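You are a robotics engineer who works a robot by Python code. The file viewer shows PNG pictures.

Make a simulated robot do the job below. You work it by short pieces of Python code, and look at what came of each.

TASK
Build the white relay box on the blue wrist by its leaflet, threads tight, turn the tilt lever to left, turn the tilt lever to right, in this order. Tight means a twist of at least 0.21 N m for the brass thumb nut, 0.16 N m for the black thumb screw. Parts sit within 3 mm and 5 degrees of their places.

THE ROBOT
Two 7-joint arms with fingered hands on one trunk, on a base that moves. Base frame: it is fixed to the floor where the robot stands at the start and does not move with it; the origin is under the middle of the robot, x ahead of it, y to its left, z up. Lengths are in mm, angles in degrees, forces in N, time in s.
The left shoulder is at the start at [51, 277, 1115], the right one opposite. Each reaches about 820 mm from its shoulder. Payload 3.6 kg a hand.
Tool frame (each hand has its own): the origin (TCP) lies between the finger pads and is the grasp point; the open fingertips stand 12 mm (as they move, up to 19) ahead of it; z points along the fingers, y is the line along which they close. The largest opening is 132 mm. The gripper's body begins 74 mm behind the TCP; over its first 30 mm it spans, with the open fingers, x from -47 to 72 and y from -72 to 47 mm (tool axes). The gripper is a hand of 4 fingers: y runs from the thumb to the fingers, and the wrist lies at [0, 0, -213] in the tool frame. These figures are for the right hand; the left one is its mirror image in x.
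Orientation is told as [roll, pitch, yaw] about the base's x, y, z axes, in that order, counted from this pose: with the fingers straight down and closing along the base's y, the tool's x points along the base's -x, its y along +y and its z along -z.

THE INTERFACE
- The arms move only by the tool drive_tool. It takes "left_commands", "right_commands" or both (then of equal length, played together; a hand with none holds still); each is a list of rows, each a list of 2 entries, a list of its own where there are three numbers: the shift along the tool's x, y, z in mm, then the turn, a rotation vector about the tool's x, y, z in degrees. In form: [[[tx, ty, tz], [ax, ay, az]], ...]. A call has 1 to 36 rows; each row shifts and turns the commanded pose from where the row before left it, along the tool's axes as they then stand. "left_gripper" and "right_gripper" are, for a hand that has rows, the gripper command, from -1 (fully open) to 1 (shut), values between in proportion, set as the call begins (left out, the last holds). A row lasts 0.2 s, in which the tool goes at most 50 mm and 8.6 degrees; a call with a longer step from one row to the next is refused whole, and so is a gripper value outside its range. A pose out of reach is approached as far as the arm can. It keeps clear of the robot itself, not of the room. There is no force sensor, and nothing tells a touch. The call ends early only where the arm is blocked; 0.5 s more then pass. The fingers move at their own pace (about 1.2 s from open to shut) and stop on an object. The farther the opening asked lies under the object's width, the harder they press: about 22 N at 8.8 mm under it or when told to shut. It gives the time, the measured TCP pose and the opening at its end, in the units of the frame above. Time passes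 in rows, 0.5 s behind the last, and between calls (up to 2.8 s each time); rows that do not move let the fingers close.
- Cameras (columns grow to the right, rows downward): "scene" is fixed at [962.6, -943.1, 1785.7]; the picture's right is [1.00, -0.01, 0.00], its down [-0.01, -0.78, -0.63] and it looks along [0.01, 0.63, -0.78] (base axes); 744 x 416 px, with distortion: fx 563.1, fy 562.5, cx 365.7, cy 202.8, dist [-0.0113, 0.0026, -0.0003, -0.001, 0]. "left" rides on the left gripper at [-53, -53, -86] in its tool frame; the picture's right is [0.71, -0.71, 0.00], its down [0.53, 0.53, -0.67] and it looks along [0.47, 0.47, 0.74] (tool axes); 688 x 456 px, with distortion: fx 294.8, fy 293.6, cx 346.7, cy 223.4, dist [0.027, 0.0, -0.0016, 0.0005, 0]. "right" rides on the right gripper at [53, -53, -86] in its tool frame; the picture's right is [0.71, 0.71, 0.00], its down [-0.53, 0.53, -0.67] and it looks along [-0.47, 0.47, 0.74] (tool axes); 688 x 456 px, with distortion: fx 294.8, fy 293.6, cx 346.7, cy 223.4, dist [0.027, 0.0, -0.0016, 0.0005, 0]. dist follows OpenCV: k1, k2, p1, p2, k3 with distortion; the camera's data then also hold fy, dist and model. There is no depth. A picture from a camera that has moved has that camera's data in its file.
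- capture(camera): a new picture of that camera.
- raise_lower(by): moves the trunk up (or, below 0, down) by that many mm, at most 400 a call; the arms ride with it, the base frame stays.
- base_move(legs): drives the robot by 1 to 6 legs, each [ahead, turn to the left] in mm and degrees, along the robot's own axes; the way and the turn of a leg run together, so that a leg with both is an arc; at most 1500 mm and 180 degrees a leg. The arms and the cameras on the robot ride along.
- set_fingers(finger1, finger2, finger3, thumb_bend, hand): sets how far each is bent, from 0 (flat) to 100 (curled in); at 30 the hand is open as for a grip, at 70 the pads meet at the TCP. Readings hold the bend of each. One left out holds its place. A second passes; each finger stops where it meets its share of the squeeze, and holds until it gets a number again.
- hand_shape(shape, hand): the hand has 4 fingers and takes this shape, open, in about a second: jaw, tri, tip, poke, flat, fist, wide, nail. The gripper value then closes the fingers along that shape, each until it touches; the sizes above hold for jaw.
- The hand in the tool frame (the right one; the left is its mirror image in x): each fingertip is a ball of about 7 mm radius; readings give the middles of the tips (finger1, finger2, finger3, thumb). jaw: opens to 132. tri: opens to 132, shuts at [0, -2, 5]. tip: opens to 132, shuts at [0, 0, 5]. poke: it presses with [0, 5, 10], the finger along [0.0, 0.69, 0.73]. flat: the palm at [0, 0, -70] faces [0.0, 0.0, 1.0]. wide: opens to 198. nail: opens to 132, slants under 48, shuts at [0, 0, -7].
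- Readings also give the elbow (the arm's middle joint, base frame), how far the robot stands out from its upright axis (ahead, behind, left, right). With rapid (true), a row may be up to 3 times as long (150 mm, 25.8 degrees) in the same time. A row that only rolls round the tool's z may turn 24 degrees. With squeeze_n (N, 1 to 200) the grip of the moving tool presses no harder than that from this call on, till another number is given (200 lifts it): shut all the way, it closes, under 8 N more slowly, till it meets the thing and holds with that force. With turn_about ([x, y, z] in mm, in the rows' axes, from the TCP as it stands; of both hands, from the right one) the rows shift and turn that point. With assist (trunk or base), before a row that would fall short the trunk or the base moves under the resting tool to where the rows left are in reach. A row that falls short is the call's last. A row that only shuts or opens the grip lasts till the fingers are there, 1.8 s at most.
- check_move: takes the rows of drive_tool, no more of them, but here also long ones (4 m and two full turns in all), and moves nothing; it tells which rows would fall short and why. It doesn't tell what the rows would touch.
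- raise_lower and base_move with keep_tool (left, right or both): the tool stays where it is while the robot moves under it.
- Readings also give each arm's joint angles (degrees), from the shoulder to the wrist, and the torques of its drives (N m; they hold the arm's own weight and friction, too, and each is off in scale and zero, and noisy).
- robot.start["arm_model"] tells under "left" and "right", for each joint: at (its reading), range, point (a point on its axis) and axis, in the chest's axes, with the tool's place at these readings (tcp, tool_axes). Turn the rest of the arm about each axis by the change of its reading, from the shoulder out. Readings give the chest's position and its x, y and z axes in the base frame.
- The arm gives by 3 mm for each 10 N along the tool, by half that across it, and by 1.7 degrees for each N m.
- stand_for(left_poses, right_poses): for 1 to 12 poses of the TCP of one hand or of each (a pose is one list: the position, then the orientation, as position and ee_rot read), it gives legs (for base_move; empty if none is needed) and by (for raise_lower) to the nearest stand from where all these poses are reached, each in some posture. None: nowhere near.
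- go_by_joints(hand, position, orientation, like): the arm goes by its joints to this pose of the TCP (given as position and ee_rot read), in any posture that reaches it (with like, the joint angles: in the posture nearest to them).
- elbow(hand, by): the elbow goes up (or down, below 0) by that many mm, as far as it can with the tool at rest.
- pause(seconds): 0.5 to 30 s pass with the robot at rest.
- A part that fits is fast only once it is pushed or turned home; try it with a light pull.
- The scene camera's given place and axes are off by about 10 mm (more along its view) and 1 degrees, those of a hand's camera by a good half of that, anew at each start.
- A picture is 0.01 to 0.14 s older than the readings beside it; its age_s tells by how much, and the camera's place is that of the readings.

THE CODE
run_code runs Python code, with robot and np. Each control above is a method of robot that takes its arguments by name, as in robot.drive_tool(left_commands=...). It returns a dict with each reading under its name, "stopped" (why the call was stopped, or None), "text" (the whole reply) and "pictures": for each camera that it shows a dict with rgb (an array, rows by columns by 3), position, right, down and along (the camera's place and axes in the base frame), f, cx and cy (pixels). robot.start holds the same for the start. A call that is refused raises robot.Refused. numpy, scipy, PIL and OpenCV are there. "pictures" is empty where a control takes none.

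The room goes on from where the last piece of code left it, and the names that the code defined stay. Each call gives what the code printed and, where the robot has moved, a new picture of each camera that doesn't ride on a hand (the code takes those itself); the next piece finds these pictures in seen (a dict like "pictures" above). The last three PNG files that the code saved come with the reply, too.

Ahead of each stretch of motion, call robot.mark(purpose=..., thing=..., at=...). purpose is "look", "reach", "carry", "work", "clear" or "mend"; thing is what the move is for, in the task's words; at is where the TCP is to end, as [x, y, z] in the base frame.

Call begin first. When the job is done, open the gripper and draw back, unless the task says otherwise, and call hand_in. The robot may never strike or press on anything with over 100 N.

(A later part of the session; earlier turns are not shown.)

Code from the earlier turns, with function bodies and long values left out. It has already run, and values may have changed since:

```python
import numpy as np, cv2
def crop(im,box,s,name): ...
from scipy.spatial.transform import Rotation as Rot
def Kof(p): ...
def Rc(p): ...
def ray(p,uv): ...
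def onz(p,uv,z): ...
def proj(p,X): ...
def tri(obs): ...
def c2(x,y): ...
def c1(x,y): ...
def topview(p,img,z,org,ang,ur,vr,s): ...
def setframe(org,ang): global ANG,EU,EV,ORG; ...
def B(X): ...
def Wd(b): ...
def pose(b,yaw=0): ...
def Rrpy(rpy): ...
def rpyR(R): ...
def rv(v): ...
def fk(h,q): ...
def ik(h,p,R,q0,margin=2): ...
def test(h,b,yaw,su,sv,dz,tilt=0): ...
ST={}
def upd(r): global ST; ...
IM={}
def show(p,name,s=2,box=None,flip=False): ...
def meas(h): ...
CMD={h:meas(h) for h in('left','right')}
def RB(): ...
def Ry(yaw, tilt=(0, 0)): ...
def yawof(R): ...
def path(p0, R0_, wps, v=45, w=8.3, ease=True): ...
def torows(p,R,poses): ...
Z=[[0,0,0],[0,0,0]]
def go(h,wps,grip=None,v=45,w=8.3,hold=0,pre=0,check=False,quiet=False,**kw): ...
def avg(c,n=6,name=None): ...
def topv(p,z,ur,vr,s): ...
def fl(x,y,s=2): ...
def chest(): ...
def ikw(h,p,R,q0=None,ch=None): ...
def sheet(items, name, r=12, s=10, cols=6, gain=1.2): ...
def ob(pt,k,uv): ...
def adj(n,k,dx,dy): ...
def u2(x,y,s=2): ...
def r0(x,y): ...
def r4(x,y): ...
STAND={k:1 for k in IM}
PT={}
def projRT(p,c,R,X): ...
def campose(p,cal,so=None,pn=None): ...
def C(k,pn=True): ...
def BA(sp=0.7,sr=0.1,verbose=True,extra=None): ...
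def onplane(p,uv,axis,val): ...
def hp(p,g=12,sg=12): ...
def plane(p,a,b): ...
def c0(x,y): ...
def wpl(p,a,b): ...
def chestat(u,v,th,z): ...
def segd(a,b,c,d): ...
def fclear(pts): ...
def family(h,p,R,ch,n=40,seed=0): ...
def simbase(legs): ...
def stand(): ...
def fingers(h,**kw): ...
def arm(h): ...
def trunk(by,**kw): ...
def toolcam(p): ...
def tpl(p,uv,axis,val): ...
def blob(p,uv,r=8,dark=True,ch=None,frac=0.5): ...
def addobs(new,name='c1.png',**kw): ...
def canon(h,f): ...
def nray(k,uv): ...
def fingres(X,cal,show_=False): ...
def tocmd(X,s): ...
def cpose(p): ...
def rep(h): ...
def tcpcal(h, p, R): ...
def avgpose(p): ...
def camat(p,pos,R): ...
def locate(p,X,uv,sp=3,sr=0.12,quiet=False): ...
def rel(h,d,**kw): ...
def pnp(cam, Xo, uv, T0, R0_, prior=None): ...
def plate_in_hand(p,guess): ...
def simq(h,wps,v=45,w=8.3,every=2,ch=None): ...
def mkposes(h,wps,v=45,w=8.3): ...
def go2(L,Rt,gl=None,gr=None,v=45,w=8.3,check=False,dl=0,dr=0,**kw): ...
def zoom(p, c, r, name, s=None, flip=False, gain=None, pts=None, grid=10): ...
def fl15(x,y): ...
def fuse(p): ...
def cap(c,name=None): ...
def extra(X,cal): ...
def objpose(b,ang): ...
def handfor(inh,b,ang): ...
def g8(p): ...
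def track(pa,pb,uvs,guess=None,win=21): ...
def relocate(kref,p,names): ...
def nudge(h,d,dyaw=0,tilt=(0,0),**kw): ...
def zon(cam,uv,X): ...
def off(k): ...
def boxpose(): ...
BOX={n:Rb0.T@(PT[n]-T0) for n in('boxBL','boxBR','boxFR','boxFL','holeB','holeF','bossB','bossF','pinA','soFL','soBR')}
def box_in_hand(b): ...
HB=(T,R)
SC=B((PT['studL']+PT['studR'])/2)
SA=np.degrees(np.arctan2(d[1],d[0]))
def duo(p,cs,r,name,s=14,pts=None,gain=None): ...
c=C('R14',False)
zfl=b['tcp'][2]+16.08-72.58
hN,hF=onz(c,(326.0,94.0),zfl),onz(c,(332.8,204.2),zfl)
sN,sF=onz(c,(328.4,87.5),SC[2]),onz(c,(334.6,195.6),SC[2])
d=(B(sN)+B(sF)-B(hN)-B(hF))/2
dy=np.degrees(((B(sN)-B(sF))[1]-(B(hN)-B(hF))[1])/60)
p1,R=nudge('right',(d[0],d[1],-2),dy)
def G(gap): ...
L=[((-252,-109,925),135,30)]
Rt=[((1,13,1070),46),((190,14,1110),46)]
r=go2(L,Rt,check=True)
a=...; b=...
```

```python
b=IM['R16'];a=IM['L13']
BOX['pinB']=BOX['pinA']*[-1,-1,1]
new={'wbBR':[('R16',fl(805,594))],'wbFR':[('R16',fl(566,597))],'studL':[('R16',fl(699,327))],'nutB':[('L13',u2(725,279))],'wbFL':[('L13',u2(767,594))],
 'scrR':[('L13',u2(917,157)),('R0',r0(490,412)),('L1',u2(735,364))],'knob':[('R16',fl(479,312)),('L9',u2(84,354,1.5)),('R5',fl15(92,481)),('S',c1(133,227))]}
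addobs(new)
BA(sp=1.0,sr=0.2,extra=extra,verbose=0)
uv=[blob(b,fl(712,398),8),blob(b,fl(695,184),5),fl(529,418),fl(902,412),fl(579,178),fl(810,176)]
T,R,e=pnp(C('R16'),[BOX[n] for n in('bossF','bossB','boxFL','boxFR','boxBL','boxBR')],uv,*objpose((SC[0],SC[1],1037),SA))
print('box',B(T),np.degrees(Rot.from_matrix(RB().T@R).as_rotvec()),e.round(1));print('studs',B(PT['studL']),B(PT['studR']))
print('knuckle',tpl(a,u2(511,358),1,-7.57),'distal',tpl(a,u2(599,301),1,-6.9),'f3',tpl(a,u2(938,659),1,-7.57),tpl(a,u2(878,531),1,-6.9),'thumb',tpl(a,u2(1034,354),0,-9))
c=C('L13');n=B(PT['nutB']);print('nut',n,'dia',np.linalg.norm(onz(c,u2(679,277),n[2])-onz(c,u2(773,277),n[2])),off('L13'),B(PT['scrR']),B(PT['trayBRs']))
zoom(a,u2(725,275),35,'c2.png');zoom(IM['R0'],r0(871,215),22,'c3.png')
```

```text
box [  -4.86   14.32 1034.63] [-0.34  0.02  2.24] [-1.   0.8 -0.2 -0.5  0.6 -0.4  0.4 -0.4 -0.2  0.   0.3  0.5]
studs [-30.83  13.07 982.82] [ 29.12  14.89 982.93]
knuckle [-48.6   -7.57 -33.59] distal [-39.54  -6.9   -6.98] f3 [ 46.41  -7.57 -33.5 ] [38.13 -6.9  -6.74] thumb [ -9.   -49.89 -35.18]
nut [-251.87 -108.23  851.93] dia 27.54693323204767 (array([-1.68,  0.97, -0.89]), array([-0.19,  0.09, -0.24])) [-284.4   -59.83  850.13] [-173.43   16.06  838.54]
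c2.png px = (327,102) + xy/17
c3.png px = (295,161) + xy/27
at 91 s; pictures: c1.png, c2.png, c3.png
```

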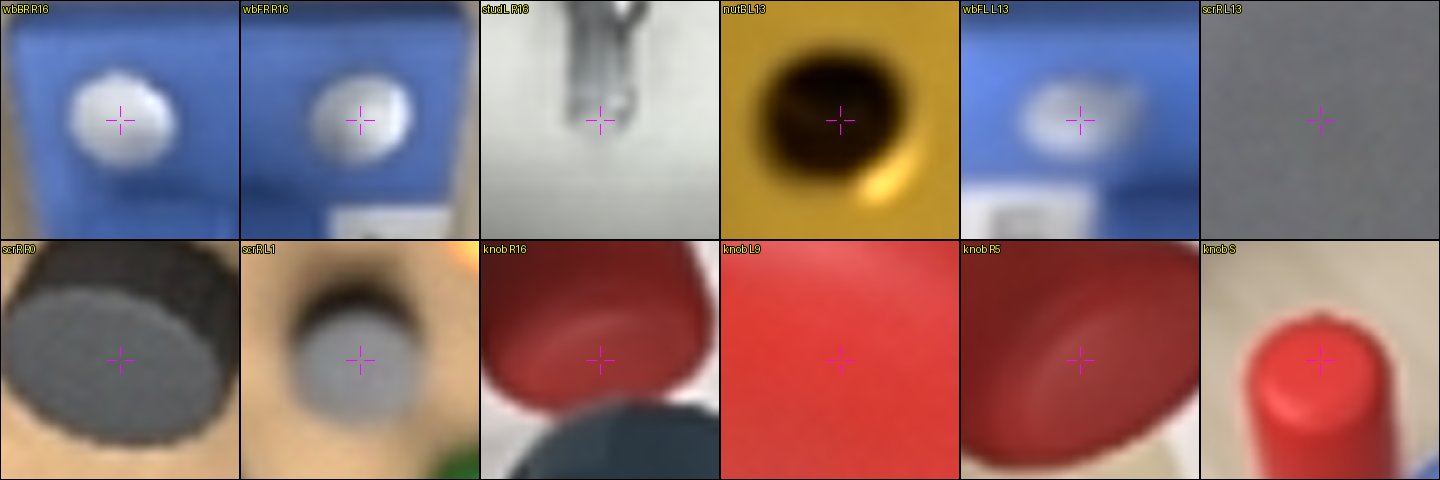

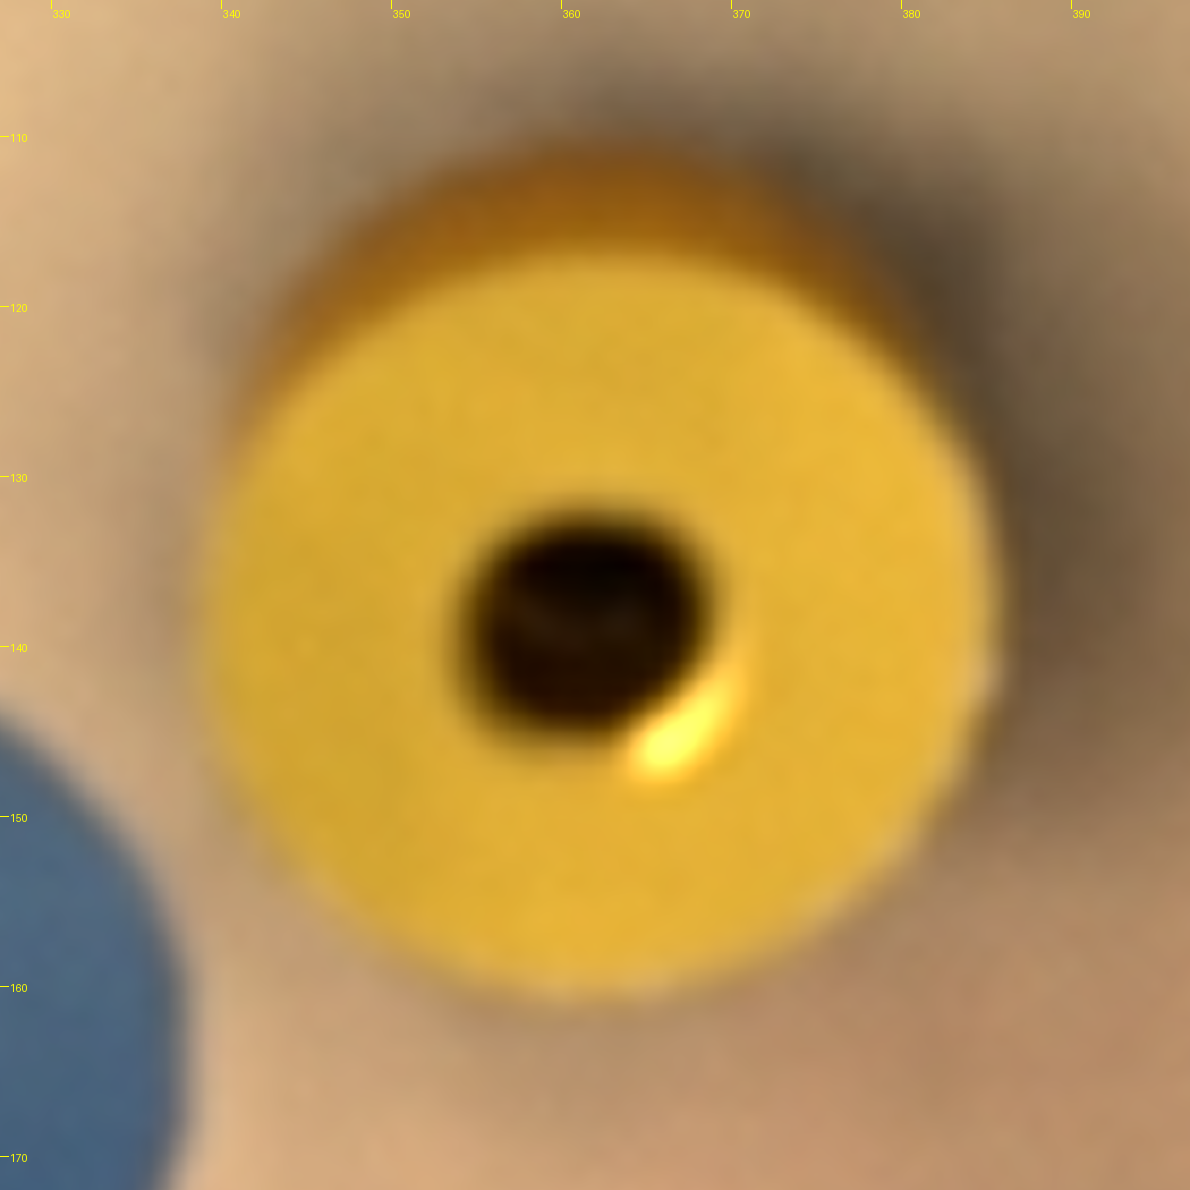

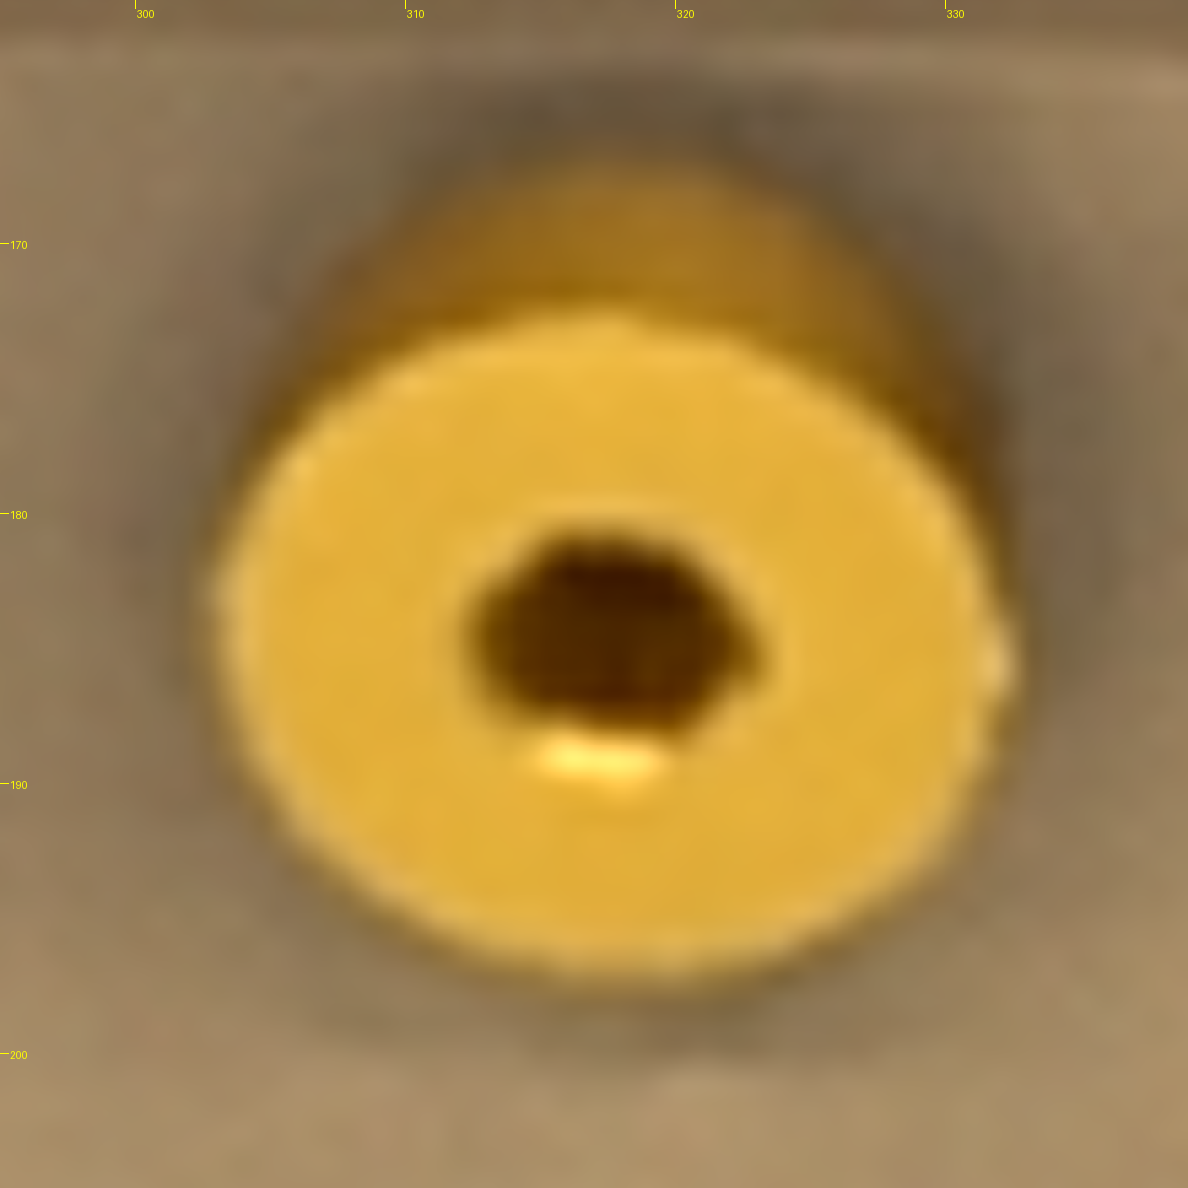

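```python
def inobj(cam,uv,T,R,axis,val):
    o,d=ray(cam,uv);o=R.T@(o-T);d=R.T@d;return o+d*(val-o[axis])/d[axis]
tc=toolcam(IM['R12'])
t1=inobj(tc,u2(641,760),*HB,2,0);t2=inobj(tc,u2(702,759),*HB,2,0);print(t1,t2,inobj(tc,u2(643,686),*HB,0,t1[0]),inobj(tc,u2(670,779),*HB,2,0),inobj(tc,u2(600,786),*HB,2,0))
o,orr=off('L13');n=B(PT['nutB'])
robot.mark(purpose='reach',thing='brass thumb nut',at=list(Wd(n)))
go('left',[((n[0]-o[0],n[1]-o[1],875),135,30),((n[0]-o[0],n[1]-o[1],853.3-o[2]),135,11)])
a=avg('left',3,'L14');STAND['L14']=3;show(a,'l.png',4,(260,110,470,300))
print(tpl(a,blob(a,(366,200),22,frac=.4),2,1.4),ST['left_fingertips'])
```

```text
[-87.83   7.88   0.  ] [-87.79  -7.64   0.  ] [-87.83   8.52 -19.42] [-100.89    1.1     0.  ] [-105.09   20.44   -0.  ]
left joints allow a turn about the tool's z of: [350.0, -100.0]
left B [-251.75 -107.45  852.95] yaw 134.8 err [-1.56  1.75 -1.24] rot [-0.13 -0.08 -0.22] read [-0.2  1.4 -1.7] gap 41.1 q [  30.   59.  -86.  124. -145.   68.  127.]
[-1.2   0.17  1.4 ] [[-28.1, -1.0, 6.1], [-0.2, 27.7, 5.9], [28.1, 0.5, 4.6], [0.1, -28.5, 5.1]]
at 92 s; pictures: scene, l.png
```

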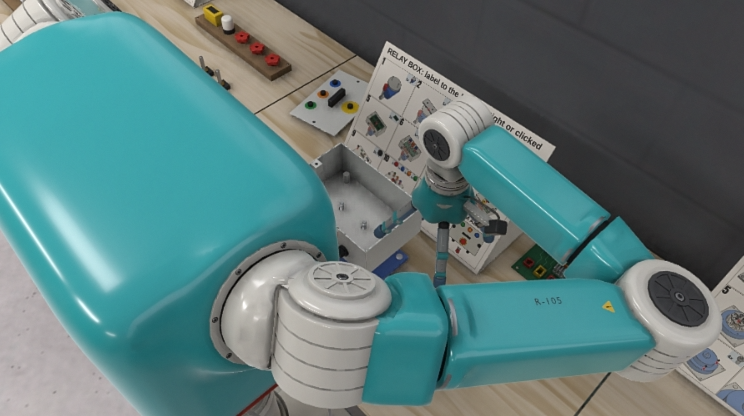

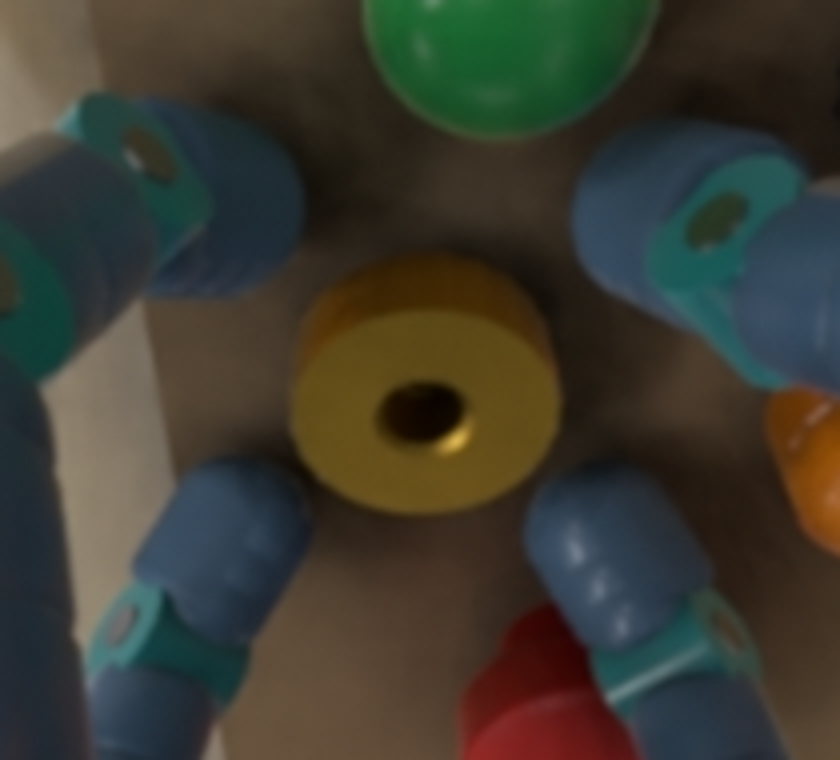

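```python
def grip(h,g,n=1,**kw):
    r=upd(robot.drive_tool(**{h+'_commands':[Z]*n,h+'_gripper':float(g)},**kw));print(h,'t',r['time_s'],'gap',ST[h+'_finger_gap'],ST[h+'_bend'],ST[h+'_fingertips']);return r
grip('left',1,squeeze_n=15)
robot.mark(purpose='carry',thing='brass thumb nut',at=list(Wd((29,15,1000))))
rel('left',(0,0,45),v=15)
a=avg('left',4,'L15');STAND['L15']=3;show(a,'l.png',2);zn=zoom(a,(366,212),50,'c1.png');print(ST['left_bend'],ST['left_fingertips'])
```

```text
left t 93.3 gap 22.6 [64.0, 64.0, 64.0, 63.0] [[-17.5, -0.4, 5.0], [0.4, 16.6, 4.9], [18.1, 0.3, 4.0], [0.1, -18.6, 5.8]]
left joints allow a turn about the tool's z of: [350.0, -100.0]
left B [-251.98 -108.13  898.26] yaw 134.8 err [-1.78  1.07 -0.93] rot [-0.17 -0.05 -0.15] read [-1.1  0.7 -0.9] gap 22.6 q [  32.   63.  -83.  133. -142.   73.  128.]
c1.png px = (316,162) + xy/12
[64.0, 64.0, 64.0, 63.0] [[-17.5, -0.4, 5.0], [0.4, 16.6, 4.9], [18.1, 0.3, 4.0], [0.1, -18.6, 5.8]]
at 94 s; pictures: scene, l.png, c1.png
```

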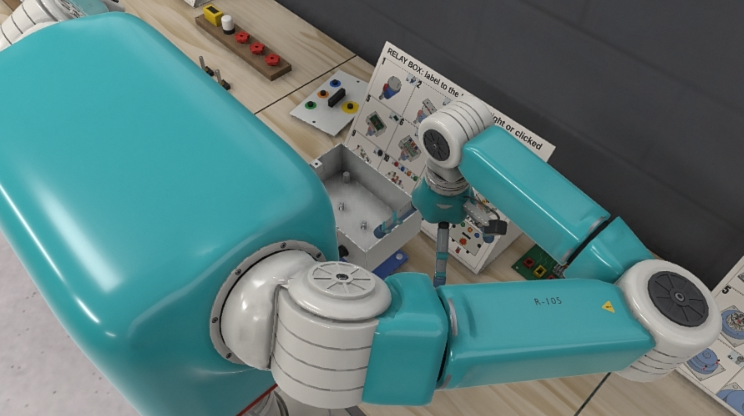

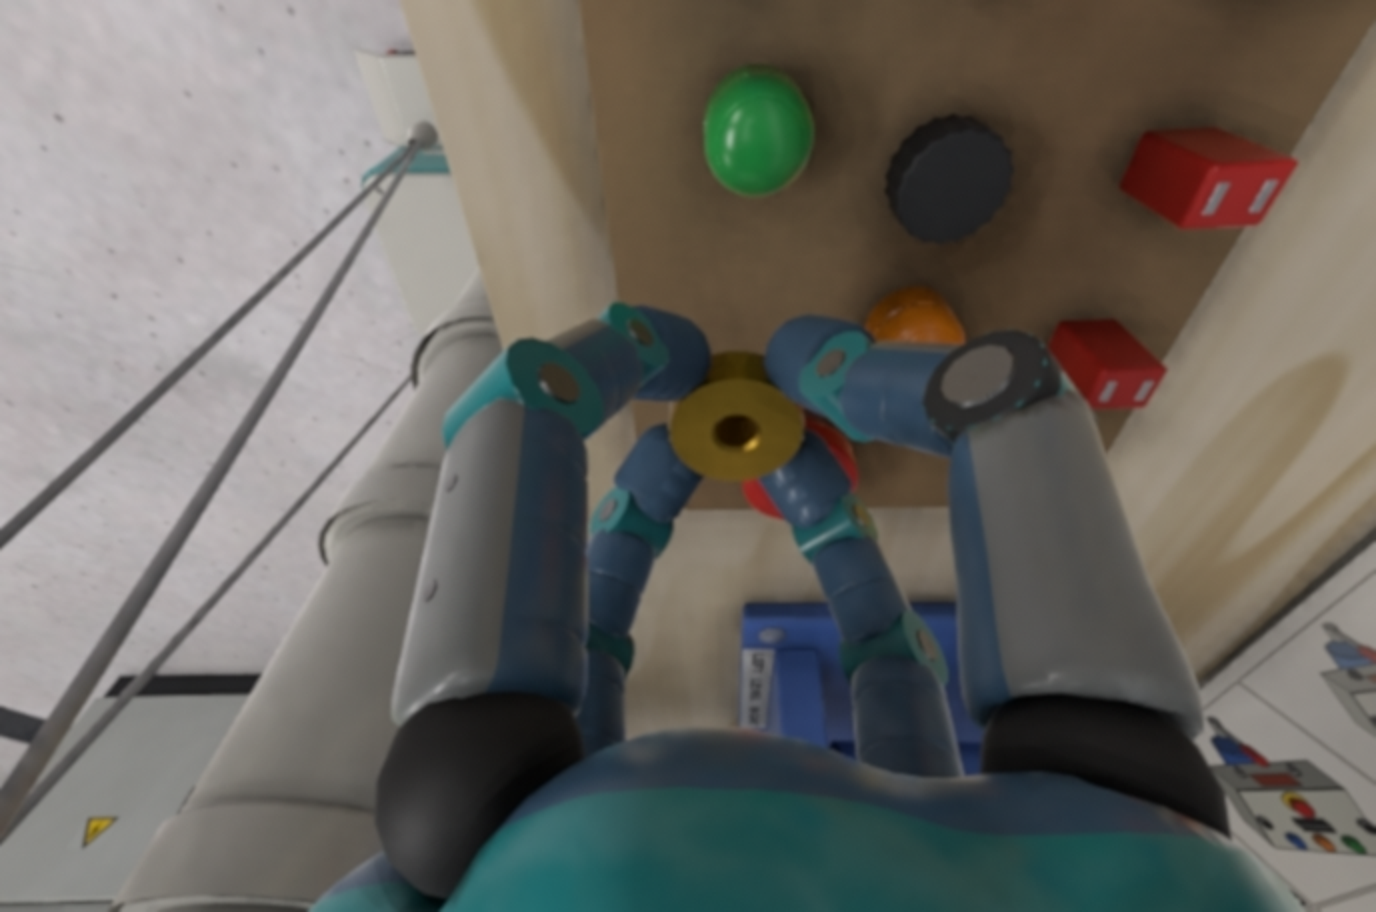

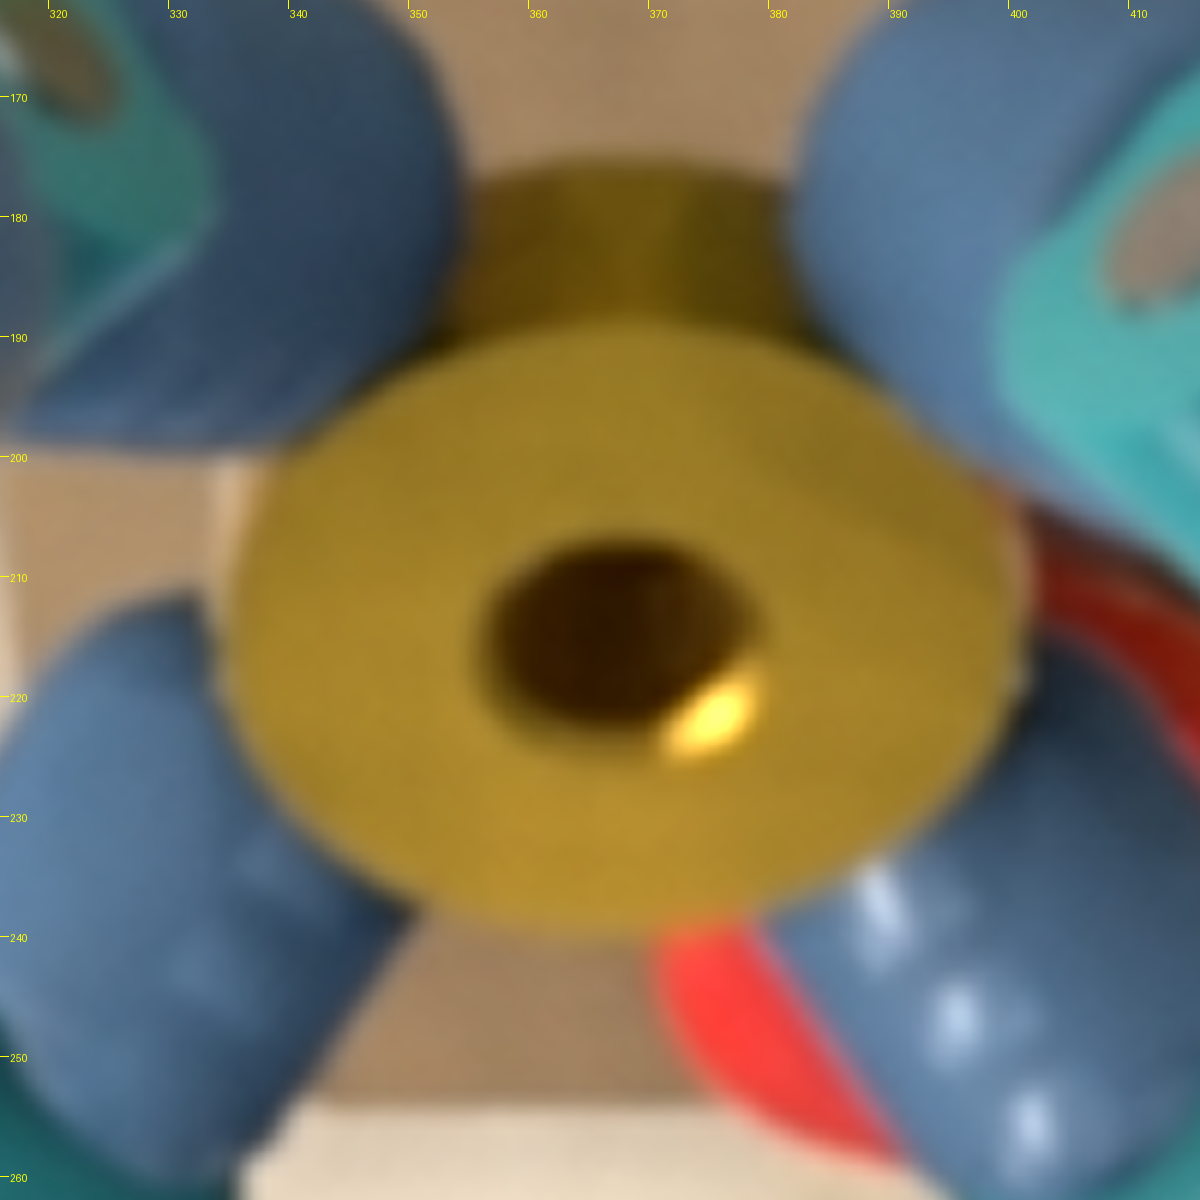

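```python
print('knuckle',tpl(a,u2(559,383),1,-7.57),tpl(a,u2(923,642),1,-7.57),'thumb',tpl(a,u2(978,376),0,-9),tpl(a,u2(1047,345),0,-8.5))
NZ=1.0
NT=tpl(a,(367.7,215.3),2,NZ);print('nut in tool',NT,'dia',np.linalg.norm(tpl(a,(334.3,215.3),2,NZ)-tpl(a,(401.5,215.3),2,NZ)))
e1=tpl(a,(368,188.5),2,NZ);o_,d_=ray(toolcam(a),(368,174.8));t=((e1[:2]-o_[:2])@d_[:2])/(d_[:2]@d_[:2]);print('side height',(o_+t*d_)[2]-NZ)
sL=B(PT['studL']);sR=B(PT['studR'])
wp=[((-225,-70,1030),140),((-150,-10,1075),148),((sL[0]+1,sL[1]-1,1072),158),((sL[0]+1,sL[1]-1,1014),158,25)]
r=go('left',wp,check=True)
if 'fall short' not in r['text']:
    go('left',wp)
    a=avg('left',4,'L16');b=avg('right',3,'R17');STAND['L16']=STAND['R17']=3
    show(a,'l.png',2);show(b,'r.png',5,(240,240,440,400),flip=True)
```

```text
knuckle [-42.21  -7.57 -32.09] [ 41.98  -7.57 -31.83] thumb [ -9.   -44.11 -33.5 ] [ -8.5  -51.37 -34.47]
nut in tool [0.4  0.05 1.  ] dia 27.29290987897292
side height 9.408857611820338
13 every row is in reach
left fingertips at the last pose, as now bent (base frame): [[913.0, -312.0, 1008.0], [935.0, -322.0, 1008.0], [946.0, -300.0, 1009.0], [923.0, -290.0, 1008.0]]
left joints allow a turn about the tool's z of: [340.0, -20.0]
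left B [ -31.06   12.82 1011.96] yaw 157.9 err [-1.23  0.74 -2.04] rot [-0.23  0.25 -0.1 ] read [ 0.2  0.5 -2.1] gap 23.0 q [  59.   24.  -71.  110. -116.   96.  160.]
at 98 s; pictures: scene, l.png, r.png
```

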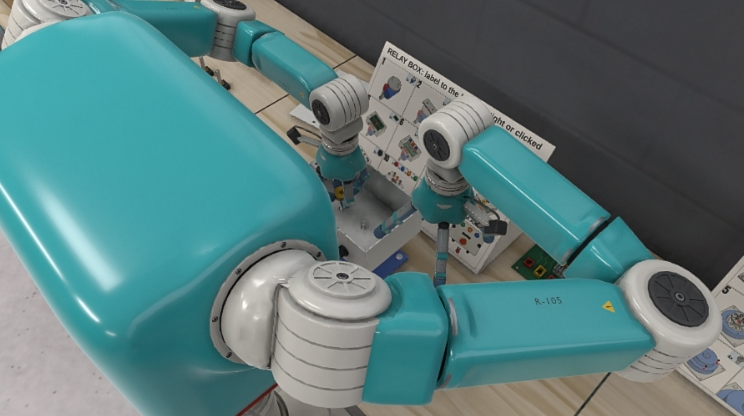

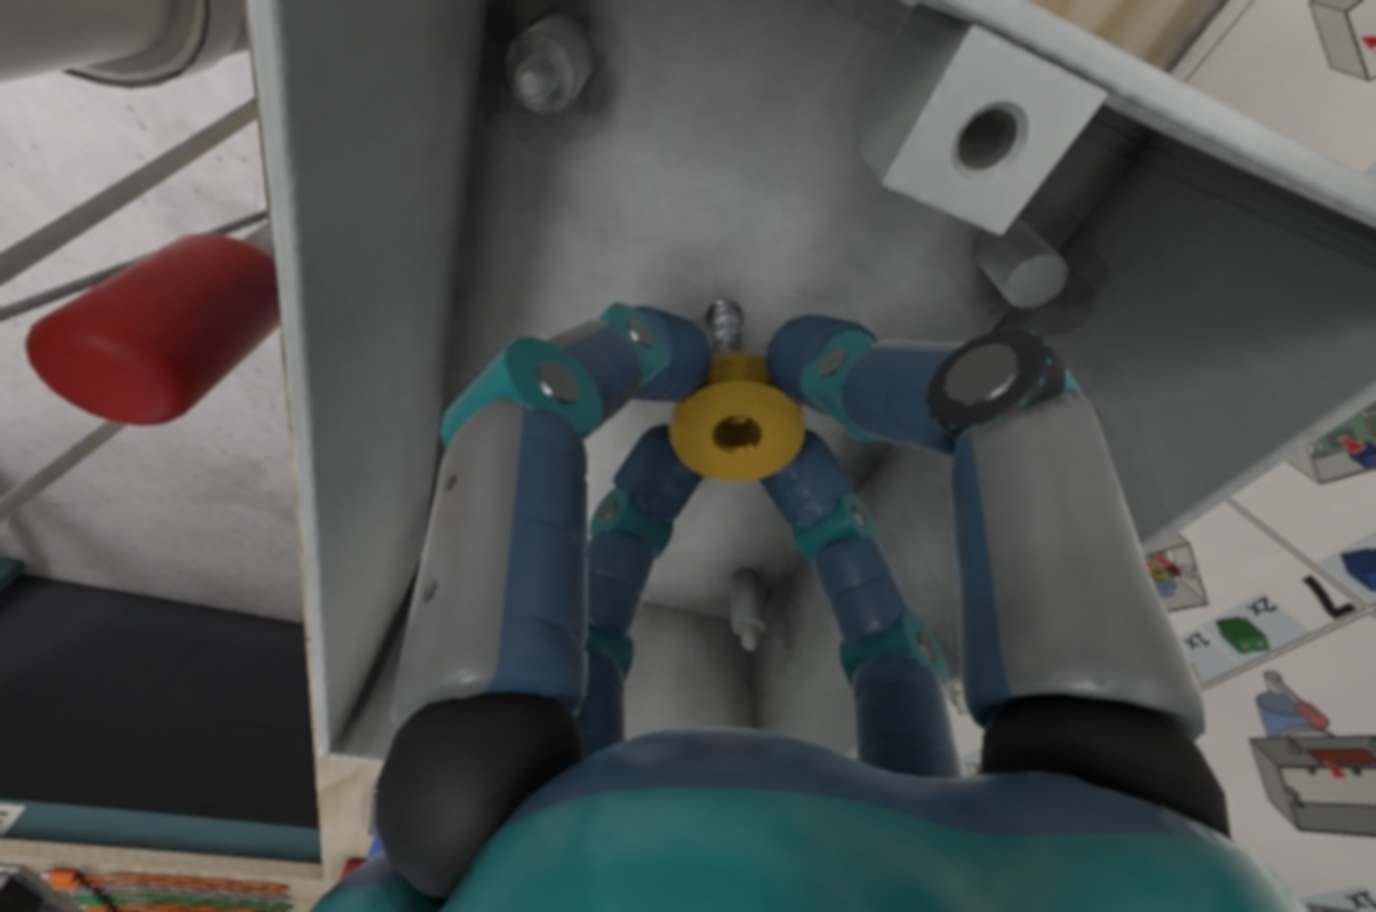

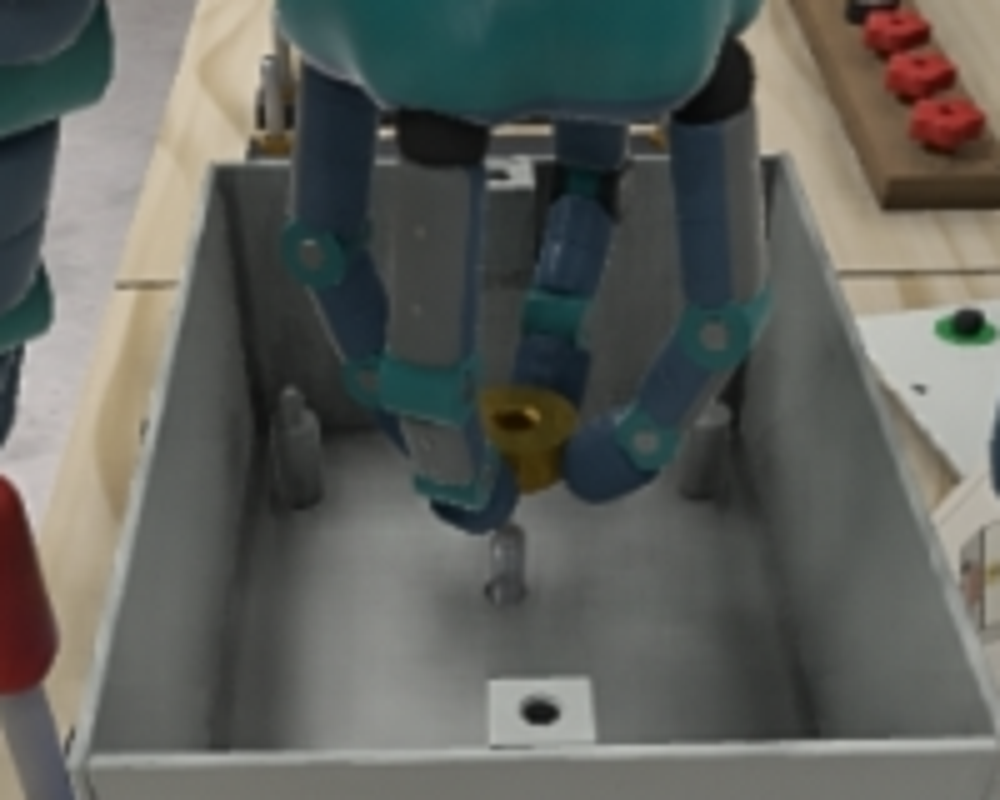

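```python
zn=zoom(a,(362,165),25,'c1.png')
TB,RBx=objpose((SC[0],SC[1],1036.9),SA)
def bw(n): return TB+RBx@(BOX[n] if isinstance(n,str) else np.array(n,float))
uv=[u2(990,139),u2(531,80),u2(749,644),u2(1036,279),u2(724,316)]
sheet([(str(i),a,q) for i,q in enumerate(uv)],'c2.png',r=20,s=6)
pos,R=locate(a,[bw(n) for n in('bossB','pinA','pinB','soBR','holeB')],uv,sr=.3)
print('hand',B(pos),'nut',B(pos+R@NT),'stud',sL,'hole',B(bw('holeB')))
def rz(x,y): return (687-(240+(x+.5)/5-.5),455-(240+(y+.5)/5-.5))
cr=C('R17',False)
print('side',onplane(cr,rz(516,421),0,sL[0]),onplane(cr,rz(508,533),0,sL[0]),onplane(cr,rz(505,592),0,sL[0]))
```

```text
c1.png px = (337,140) + xy/24
locate: shift [0.01 1.3  0.17] rot [-0.06 -0.43 -0.58] res px [ 0.1 -0.6  0.   0.9 -0.5 -0.1  0.1  1.4 -0.1 -1.3]
hand [ -31.05   14.11 1012.13] nut [ -30.84   14.46 1011.13] stud [-30.83  13.07 982.82] hole [-31.01  13.17 964.32]
side [-30.83   3.97 541.88] [-30.83  -0.45 406.11] [-30.83  -2.66 317.17]
at 98 s; pictures: c1.png, c2.png
```

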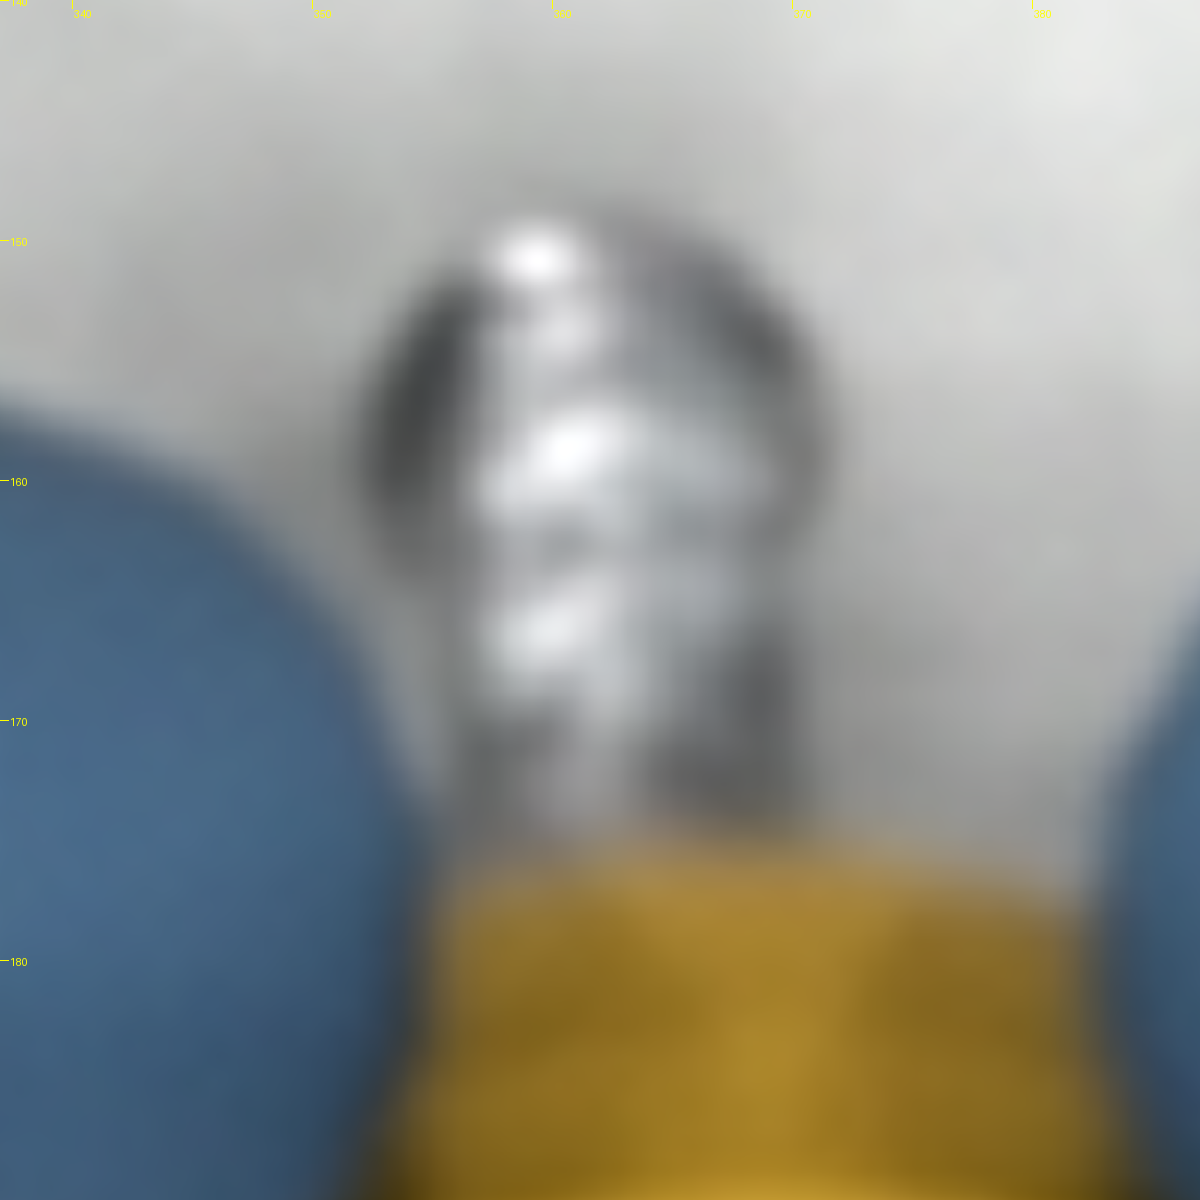

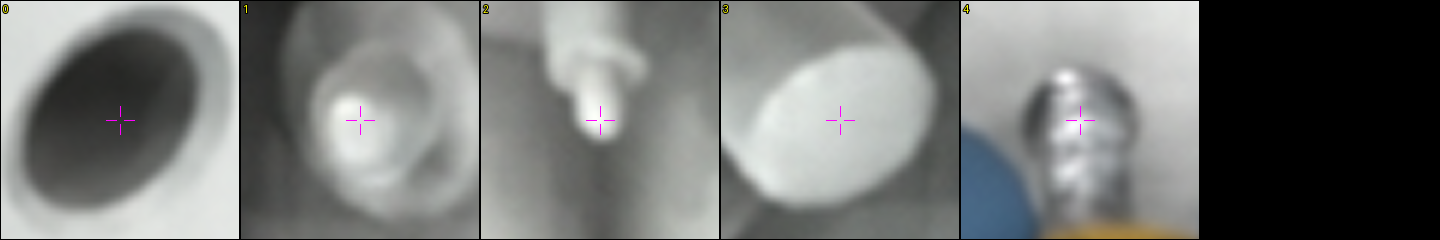

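```python
def rz(x,y): return (440-(x+.5)/5-.5,400-(y+.5)/5-.5)
print('side',onplane(cr,rz(516,421),0,sL[0]),onplane(cr,rz(508,533),0,sL[0]),onplane(cr,rz(505,592),0,sL[0]))
robot.mark(purpose='work',thing='brass thumb nut',at=list(Wd((sL[0],sL[1],980))))
p1,R=nudge('left',(0.1,-1.5,-12),0,(0.2,0))
go('left',[(p1,R,8),(p1+[0,0,-5],R,2.5)])
def side(name='r.png',box=(300,280,380,350),s=10):
    b=avg('right',4);show(b['rgb']*1.4,name,s,box,flip=True);return b
a=avg('left',3,'L17');b=side();show(a,'l.png',2)
print(blob(a,(367,215),22,frac=.4),blob(IM['L16'],(367,215),22,frac=.4))
```

```text
side [ -30.83   13.59 1011.74] [-30.83  12.26 982.47] [-30.83  11.78 965.37]
left joints allow a turn about the tool's z of: [340.0, -30.0]
left B [-31.07  12.07 996.  ] yaw 157.9 err [-1.34  1.5  -1.  ] rot [ 0.   -0.2  -0.08] read [ 0.2  0.2 -0.9] gap 23.0 q [  58.   24.  -72.  110. -119.   94.  159.]
[367.66 216.21] [367.68 216.33]
at 99 s; pictures: scene, r.png, l.png
```

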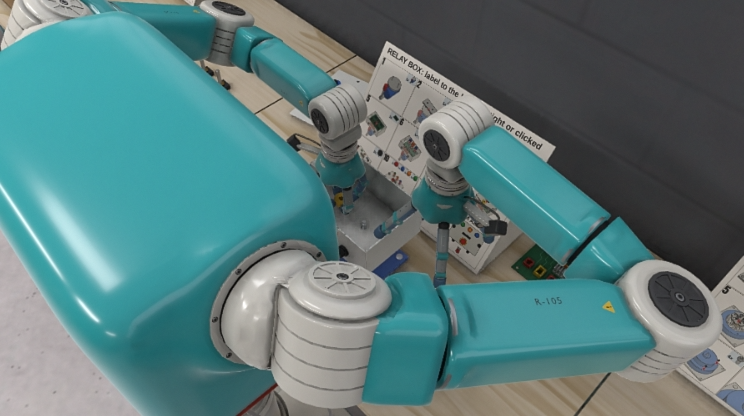

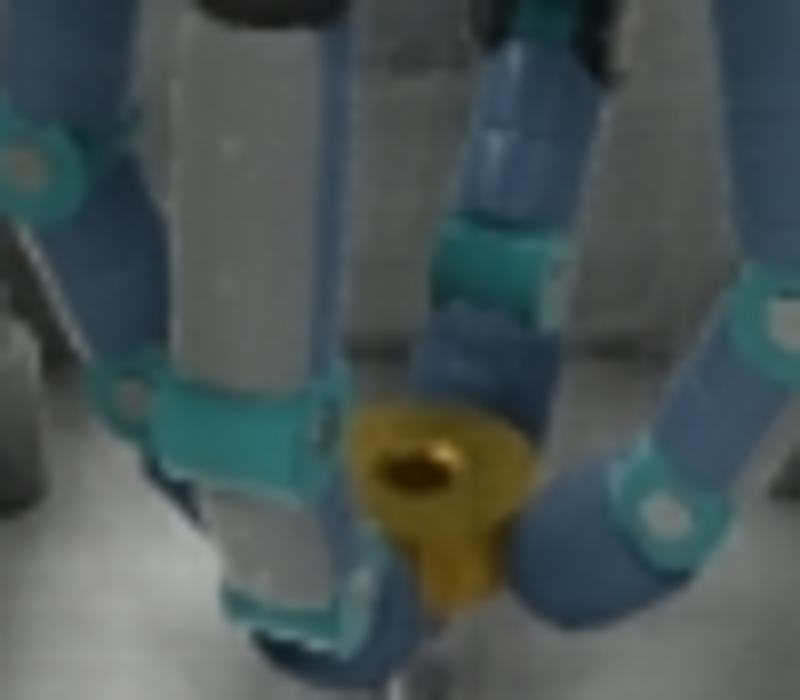

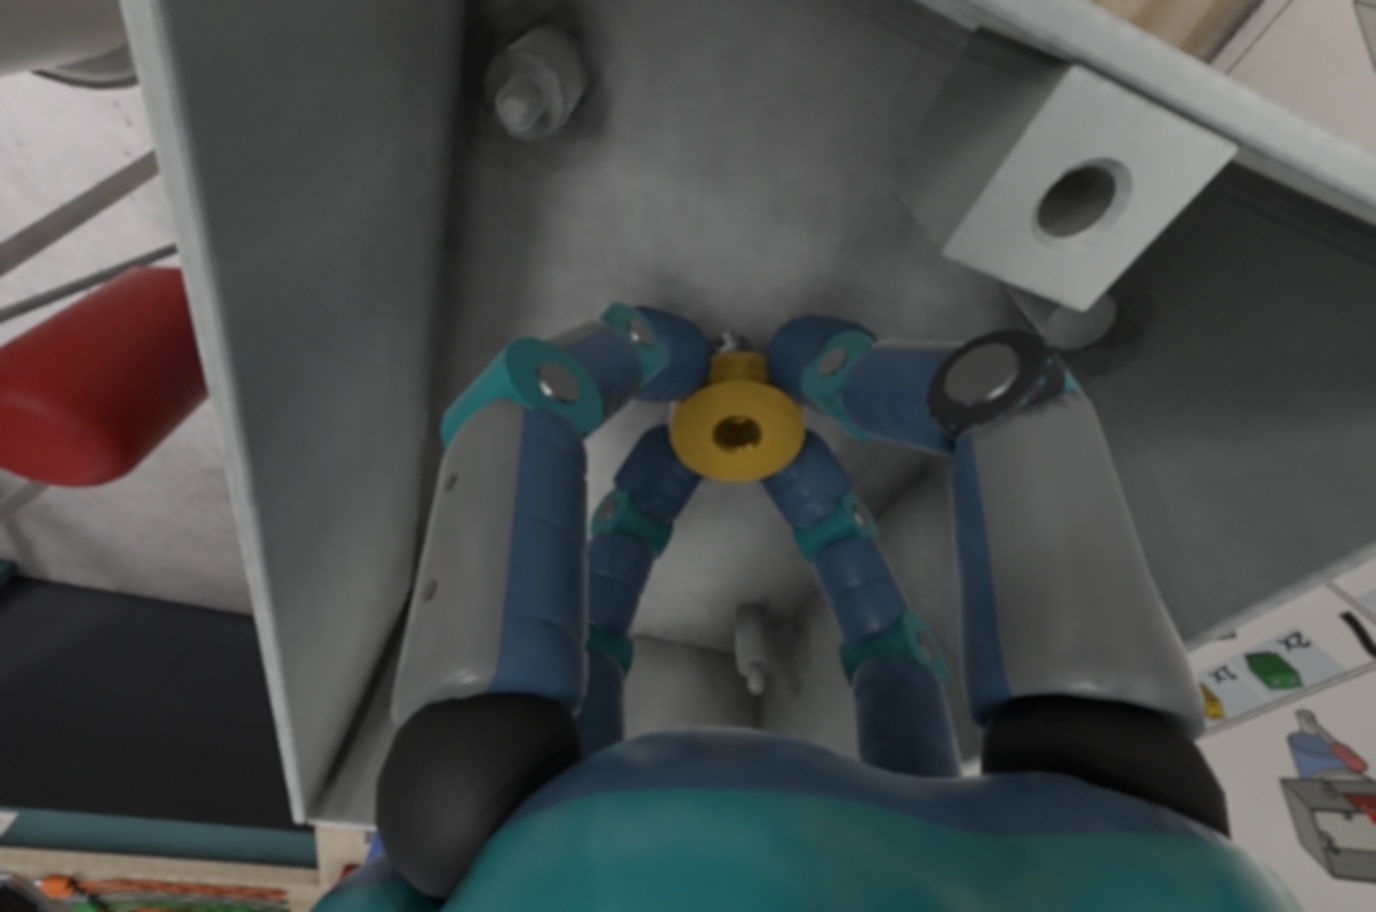

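```python
def nutz(b,guess=None,u=None):
    global NPX
    NPX=blob(b,guess if guess is not None else NPX,6,frac=.4);sh=track(IM['R17'],b,[rz(540,710)])[0]-rz(540,710)
    X=onplane(cr,NPX-sh,0,sL[0] if u is None else u);print('nut hole',X,'cmd z %.1f'%CMD['left'][0][2],'px',NPX.round(1),sh.round(1));return X
nutz(IM['R17'],rz(516,421));nutz(b,(380-41.8-.5,350-47-.5))
rel('left',(0,0,-3),v=1.5)
b=side();nutz(b,NPX-[0,2]);a=avg('left',3);print(blob(a,(367,215),22,frac=.4))
```

```text
nut hole [ -30.83   13.02 1011.61] cmd z 997.0 px [336.7 315.1] [-0. -0.]
nut hole [-30.83  11.83 994.81] cmd z 997.0 px [338. 302.] [-0.   0.1]
left joints allow a turn about the tool's z of: [340.0, -30.0]
left B [-31.46  12.35 992.69] yaw 157.9 err [-1.72  1.78 -1.31] rot [-0.13 -0.13 -0.09] read [-2.2  2.5 -1.3] gap 23.0 q [  57.   24.  -73.  109. -119.   93.  159.]
nut hole [-30.83  11.8  992.79] cmd z 994.0 px [338.  300.5] [-0.1  0.1]
[367.65 216.22]
at 100 s; pictures: scene, r.png
```

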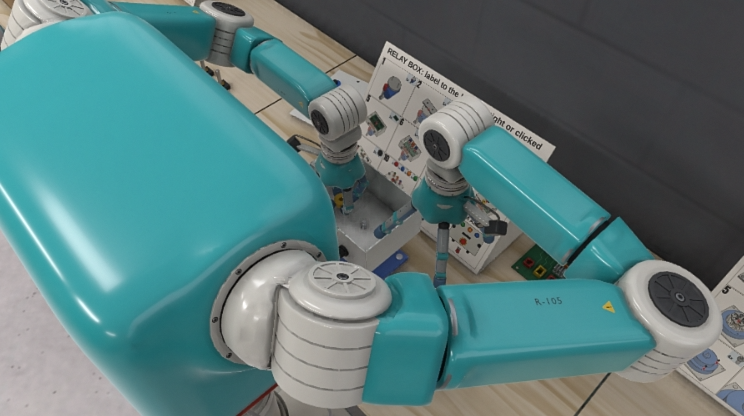

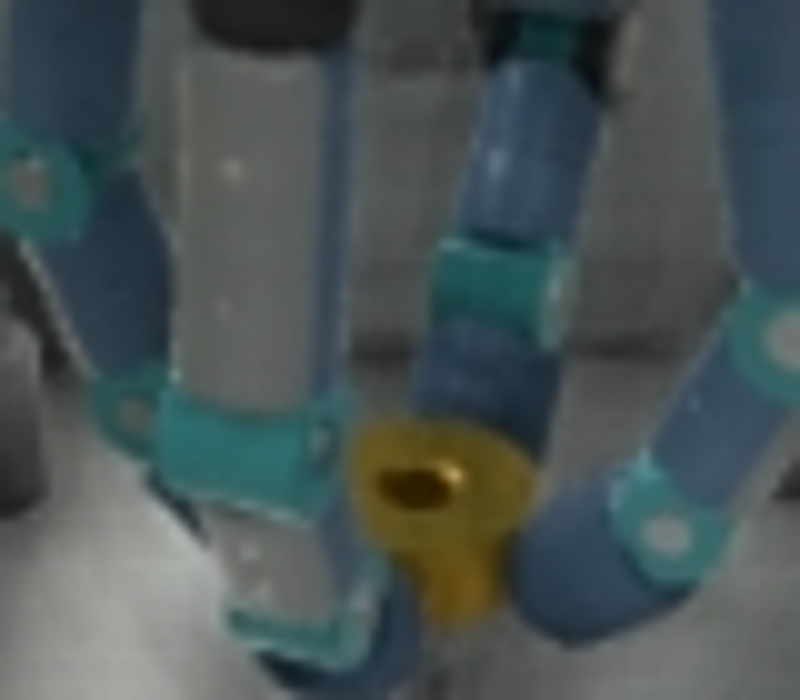

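```python
def spin(h,deg,dz=0,grip=None,pre=0,step=22,center=None,quiet=False,**kw):
    # deg>0: anticlockwise from above; rows roll about the tool's z
    n=int(np.ceil(abs(deg)/step));p0,R0_=CMD[h];ps=[(p0,R0_)]*pre
    for i in range(1,n+1):
        R=R0_@rv([0,0,-np.radians(deg*i/n)]);ps.append((p0+R0_@[0,0,-dz*i/n],R))
    rows=torows(p0,R0_,ps);a={h+'_commands':rows}
    if grip is not None:a[h+'_gripper']=float(grip)
    r=upd(robot.drive_tool(**a,**kw));CMD[h]=ps[-1]
    ex=[l for l in r['text'].split('\n') if not l.startswith(('left_','right_','time_s','trunk','robot x','stands','chest'))]
    if ex and not quiet: print('\n'.join(ex))
    rep(h);print('   torque',ST[h+'_joint torques'],'t',r['time_s']);return r
print(ST['left_joint torques'])
rel('left',(0,0,-1));b=avg('right',4);nutz(b)
spin('left',-315,-1.2)
b=side();nutz(b);a=avg('left',3,'L18');print(blob(a,(367,215),22,frac=.4));show(a,'l.png',1.5)
```

```text
[9.77, 1.82, 7.02, 2.39, 0.04, 0.14, -0.14]
left joints allow a turn about the tool's z of: [340.0, -30.0]
left B [-31.75  12.62 992.29] yaw 157.9 err [-2.02  2.05 -0.71] rot [-0.08 -0.15 -0.09] read [-2.5  2.8 -0.7] gap 23.0 q [  57.   24.  -73.  109. -119.   93.  159.]
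nut hole [-30.83  12.21 991.66] cmd z 993.0 px [337.6 299.6] [-0.1  0.1]
left joints allow a turn about the tool's z of: [30.0, -340.0]
left B [-31.42  12.15 990.08] yaw -156.7 err [-1.69  1.57 -1.72] rot [-0.22 -0.    0.27] read [-1.1  2.  -1. ] gap 22.9 q [  90.   25. -105.  110. -100.   59. -143.]
   torque [11.1, 4.22, 6.03, 1.25, 0.32, 0.31, -0.11] t 104.7
nut hole [-30.83  11.67 989.41] cmd z 991.8 px [338.3 298.1] [0.1 0.2]
[368.1  215.71]
at 105 s; pictures: scene, r.png, l.png
```

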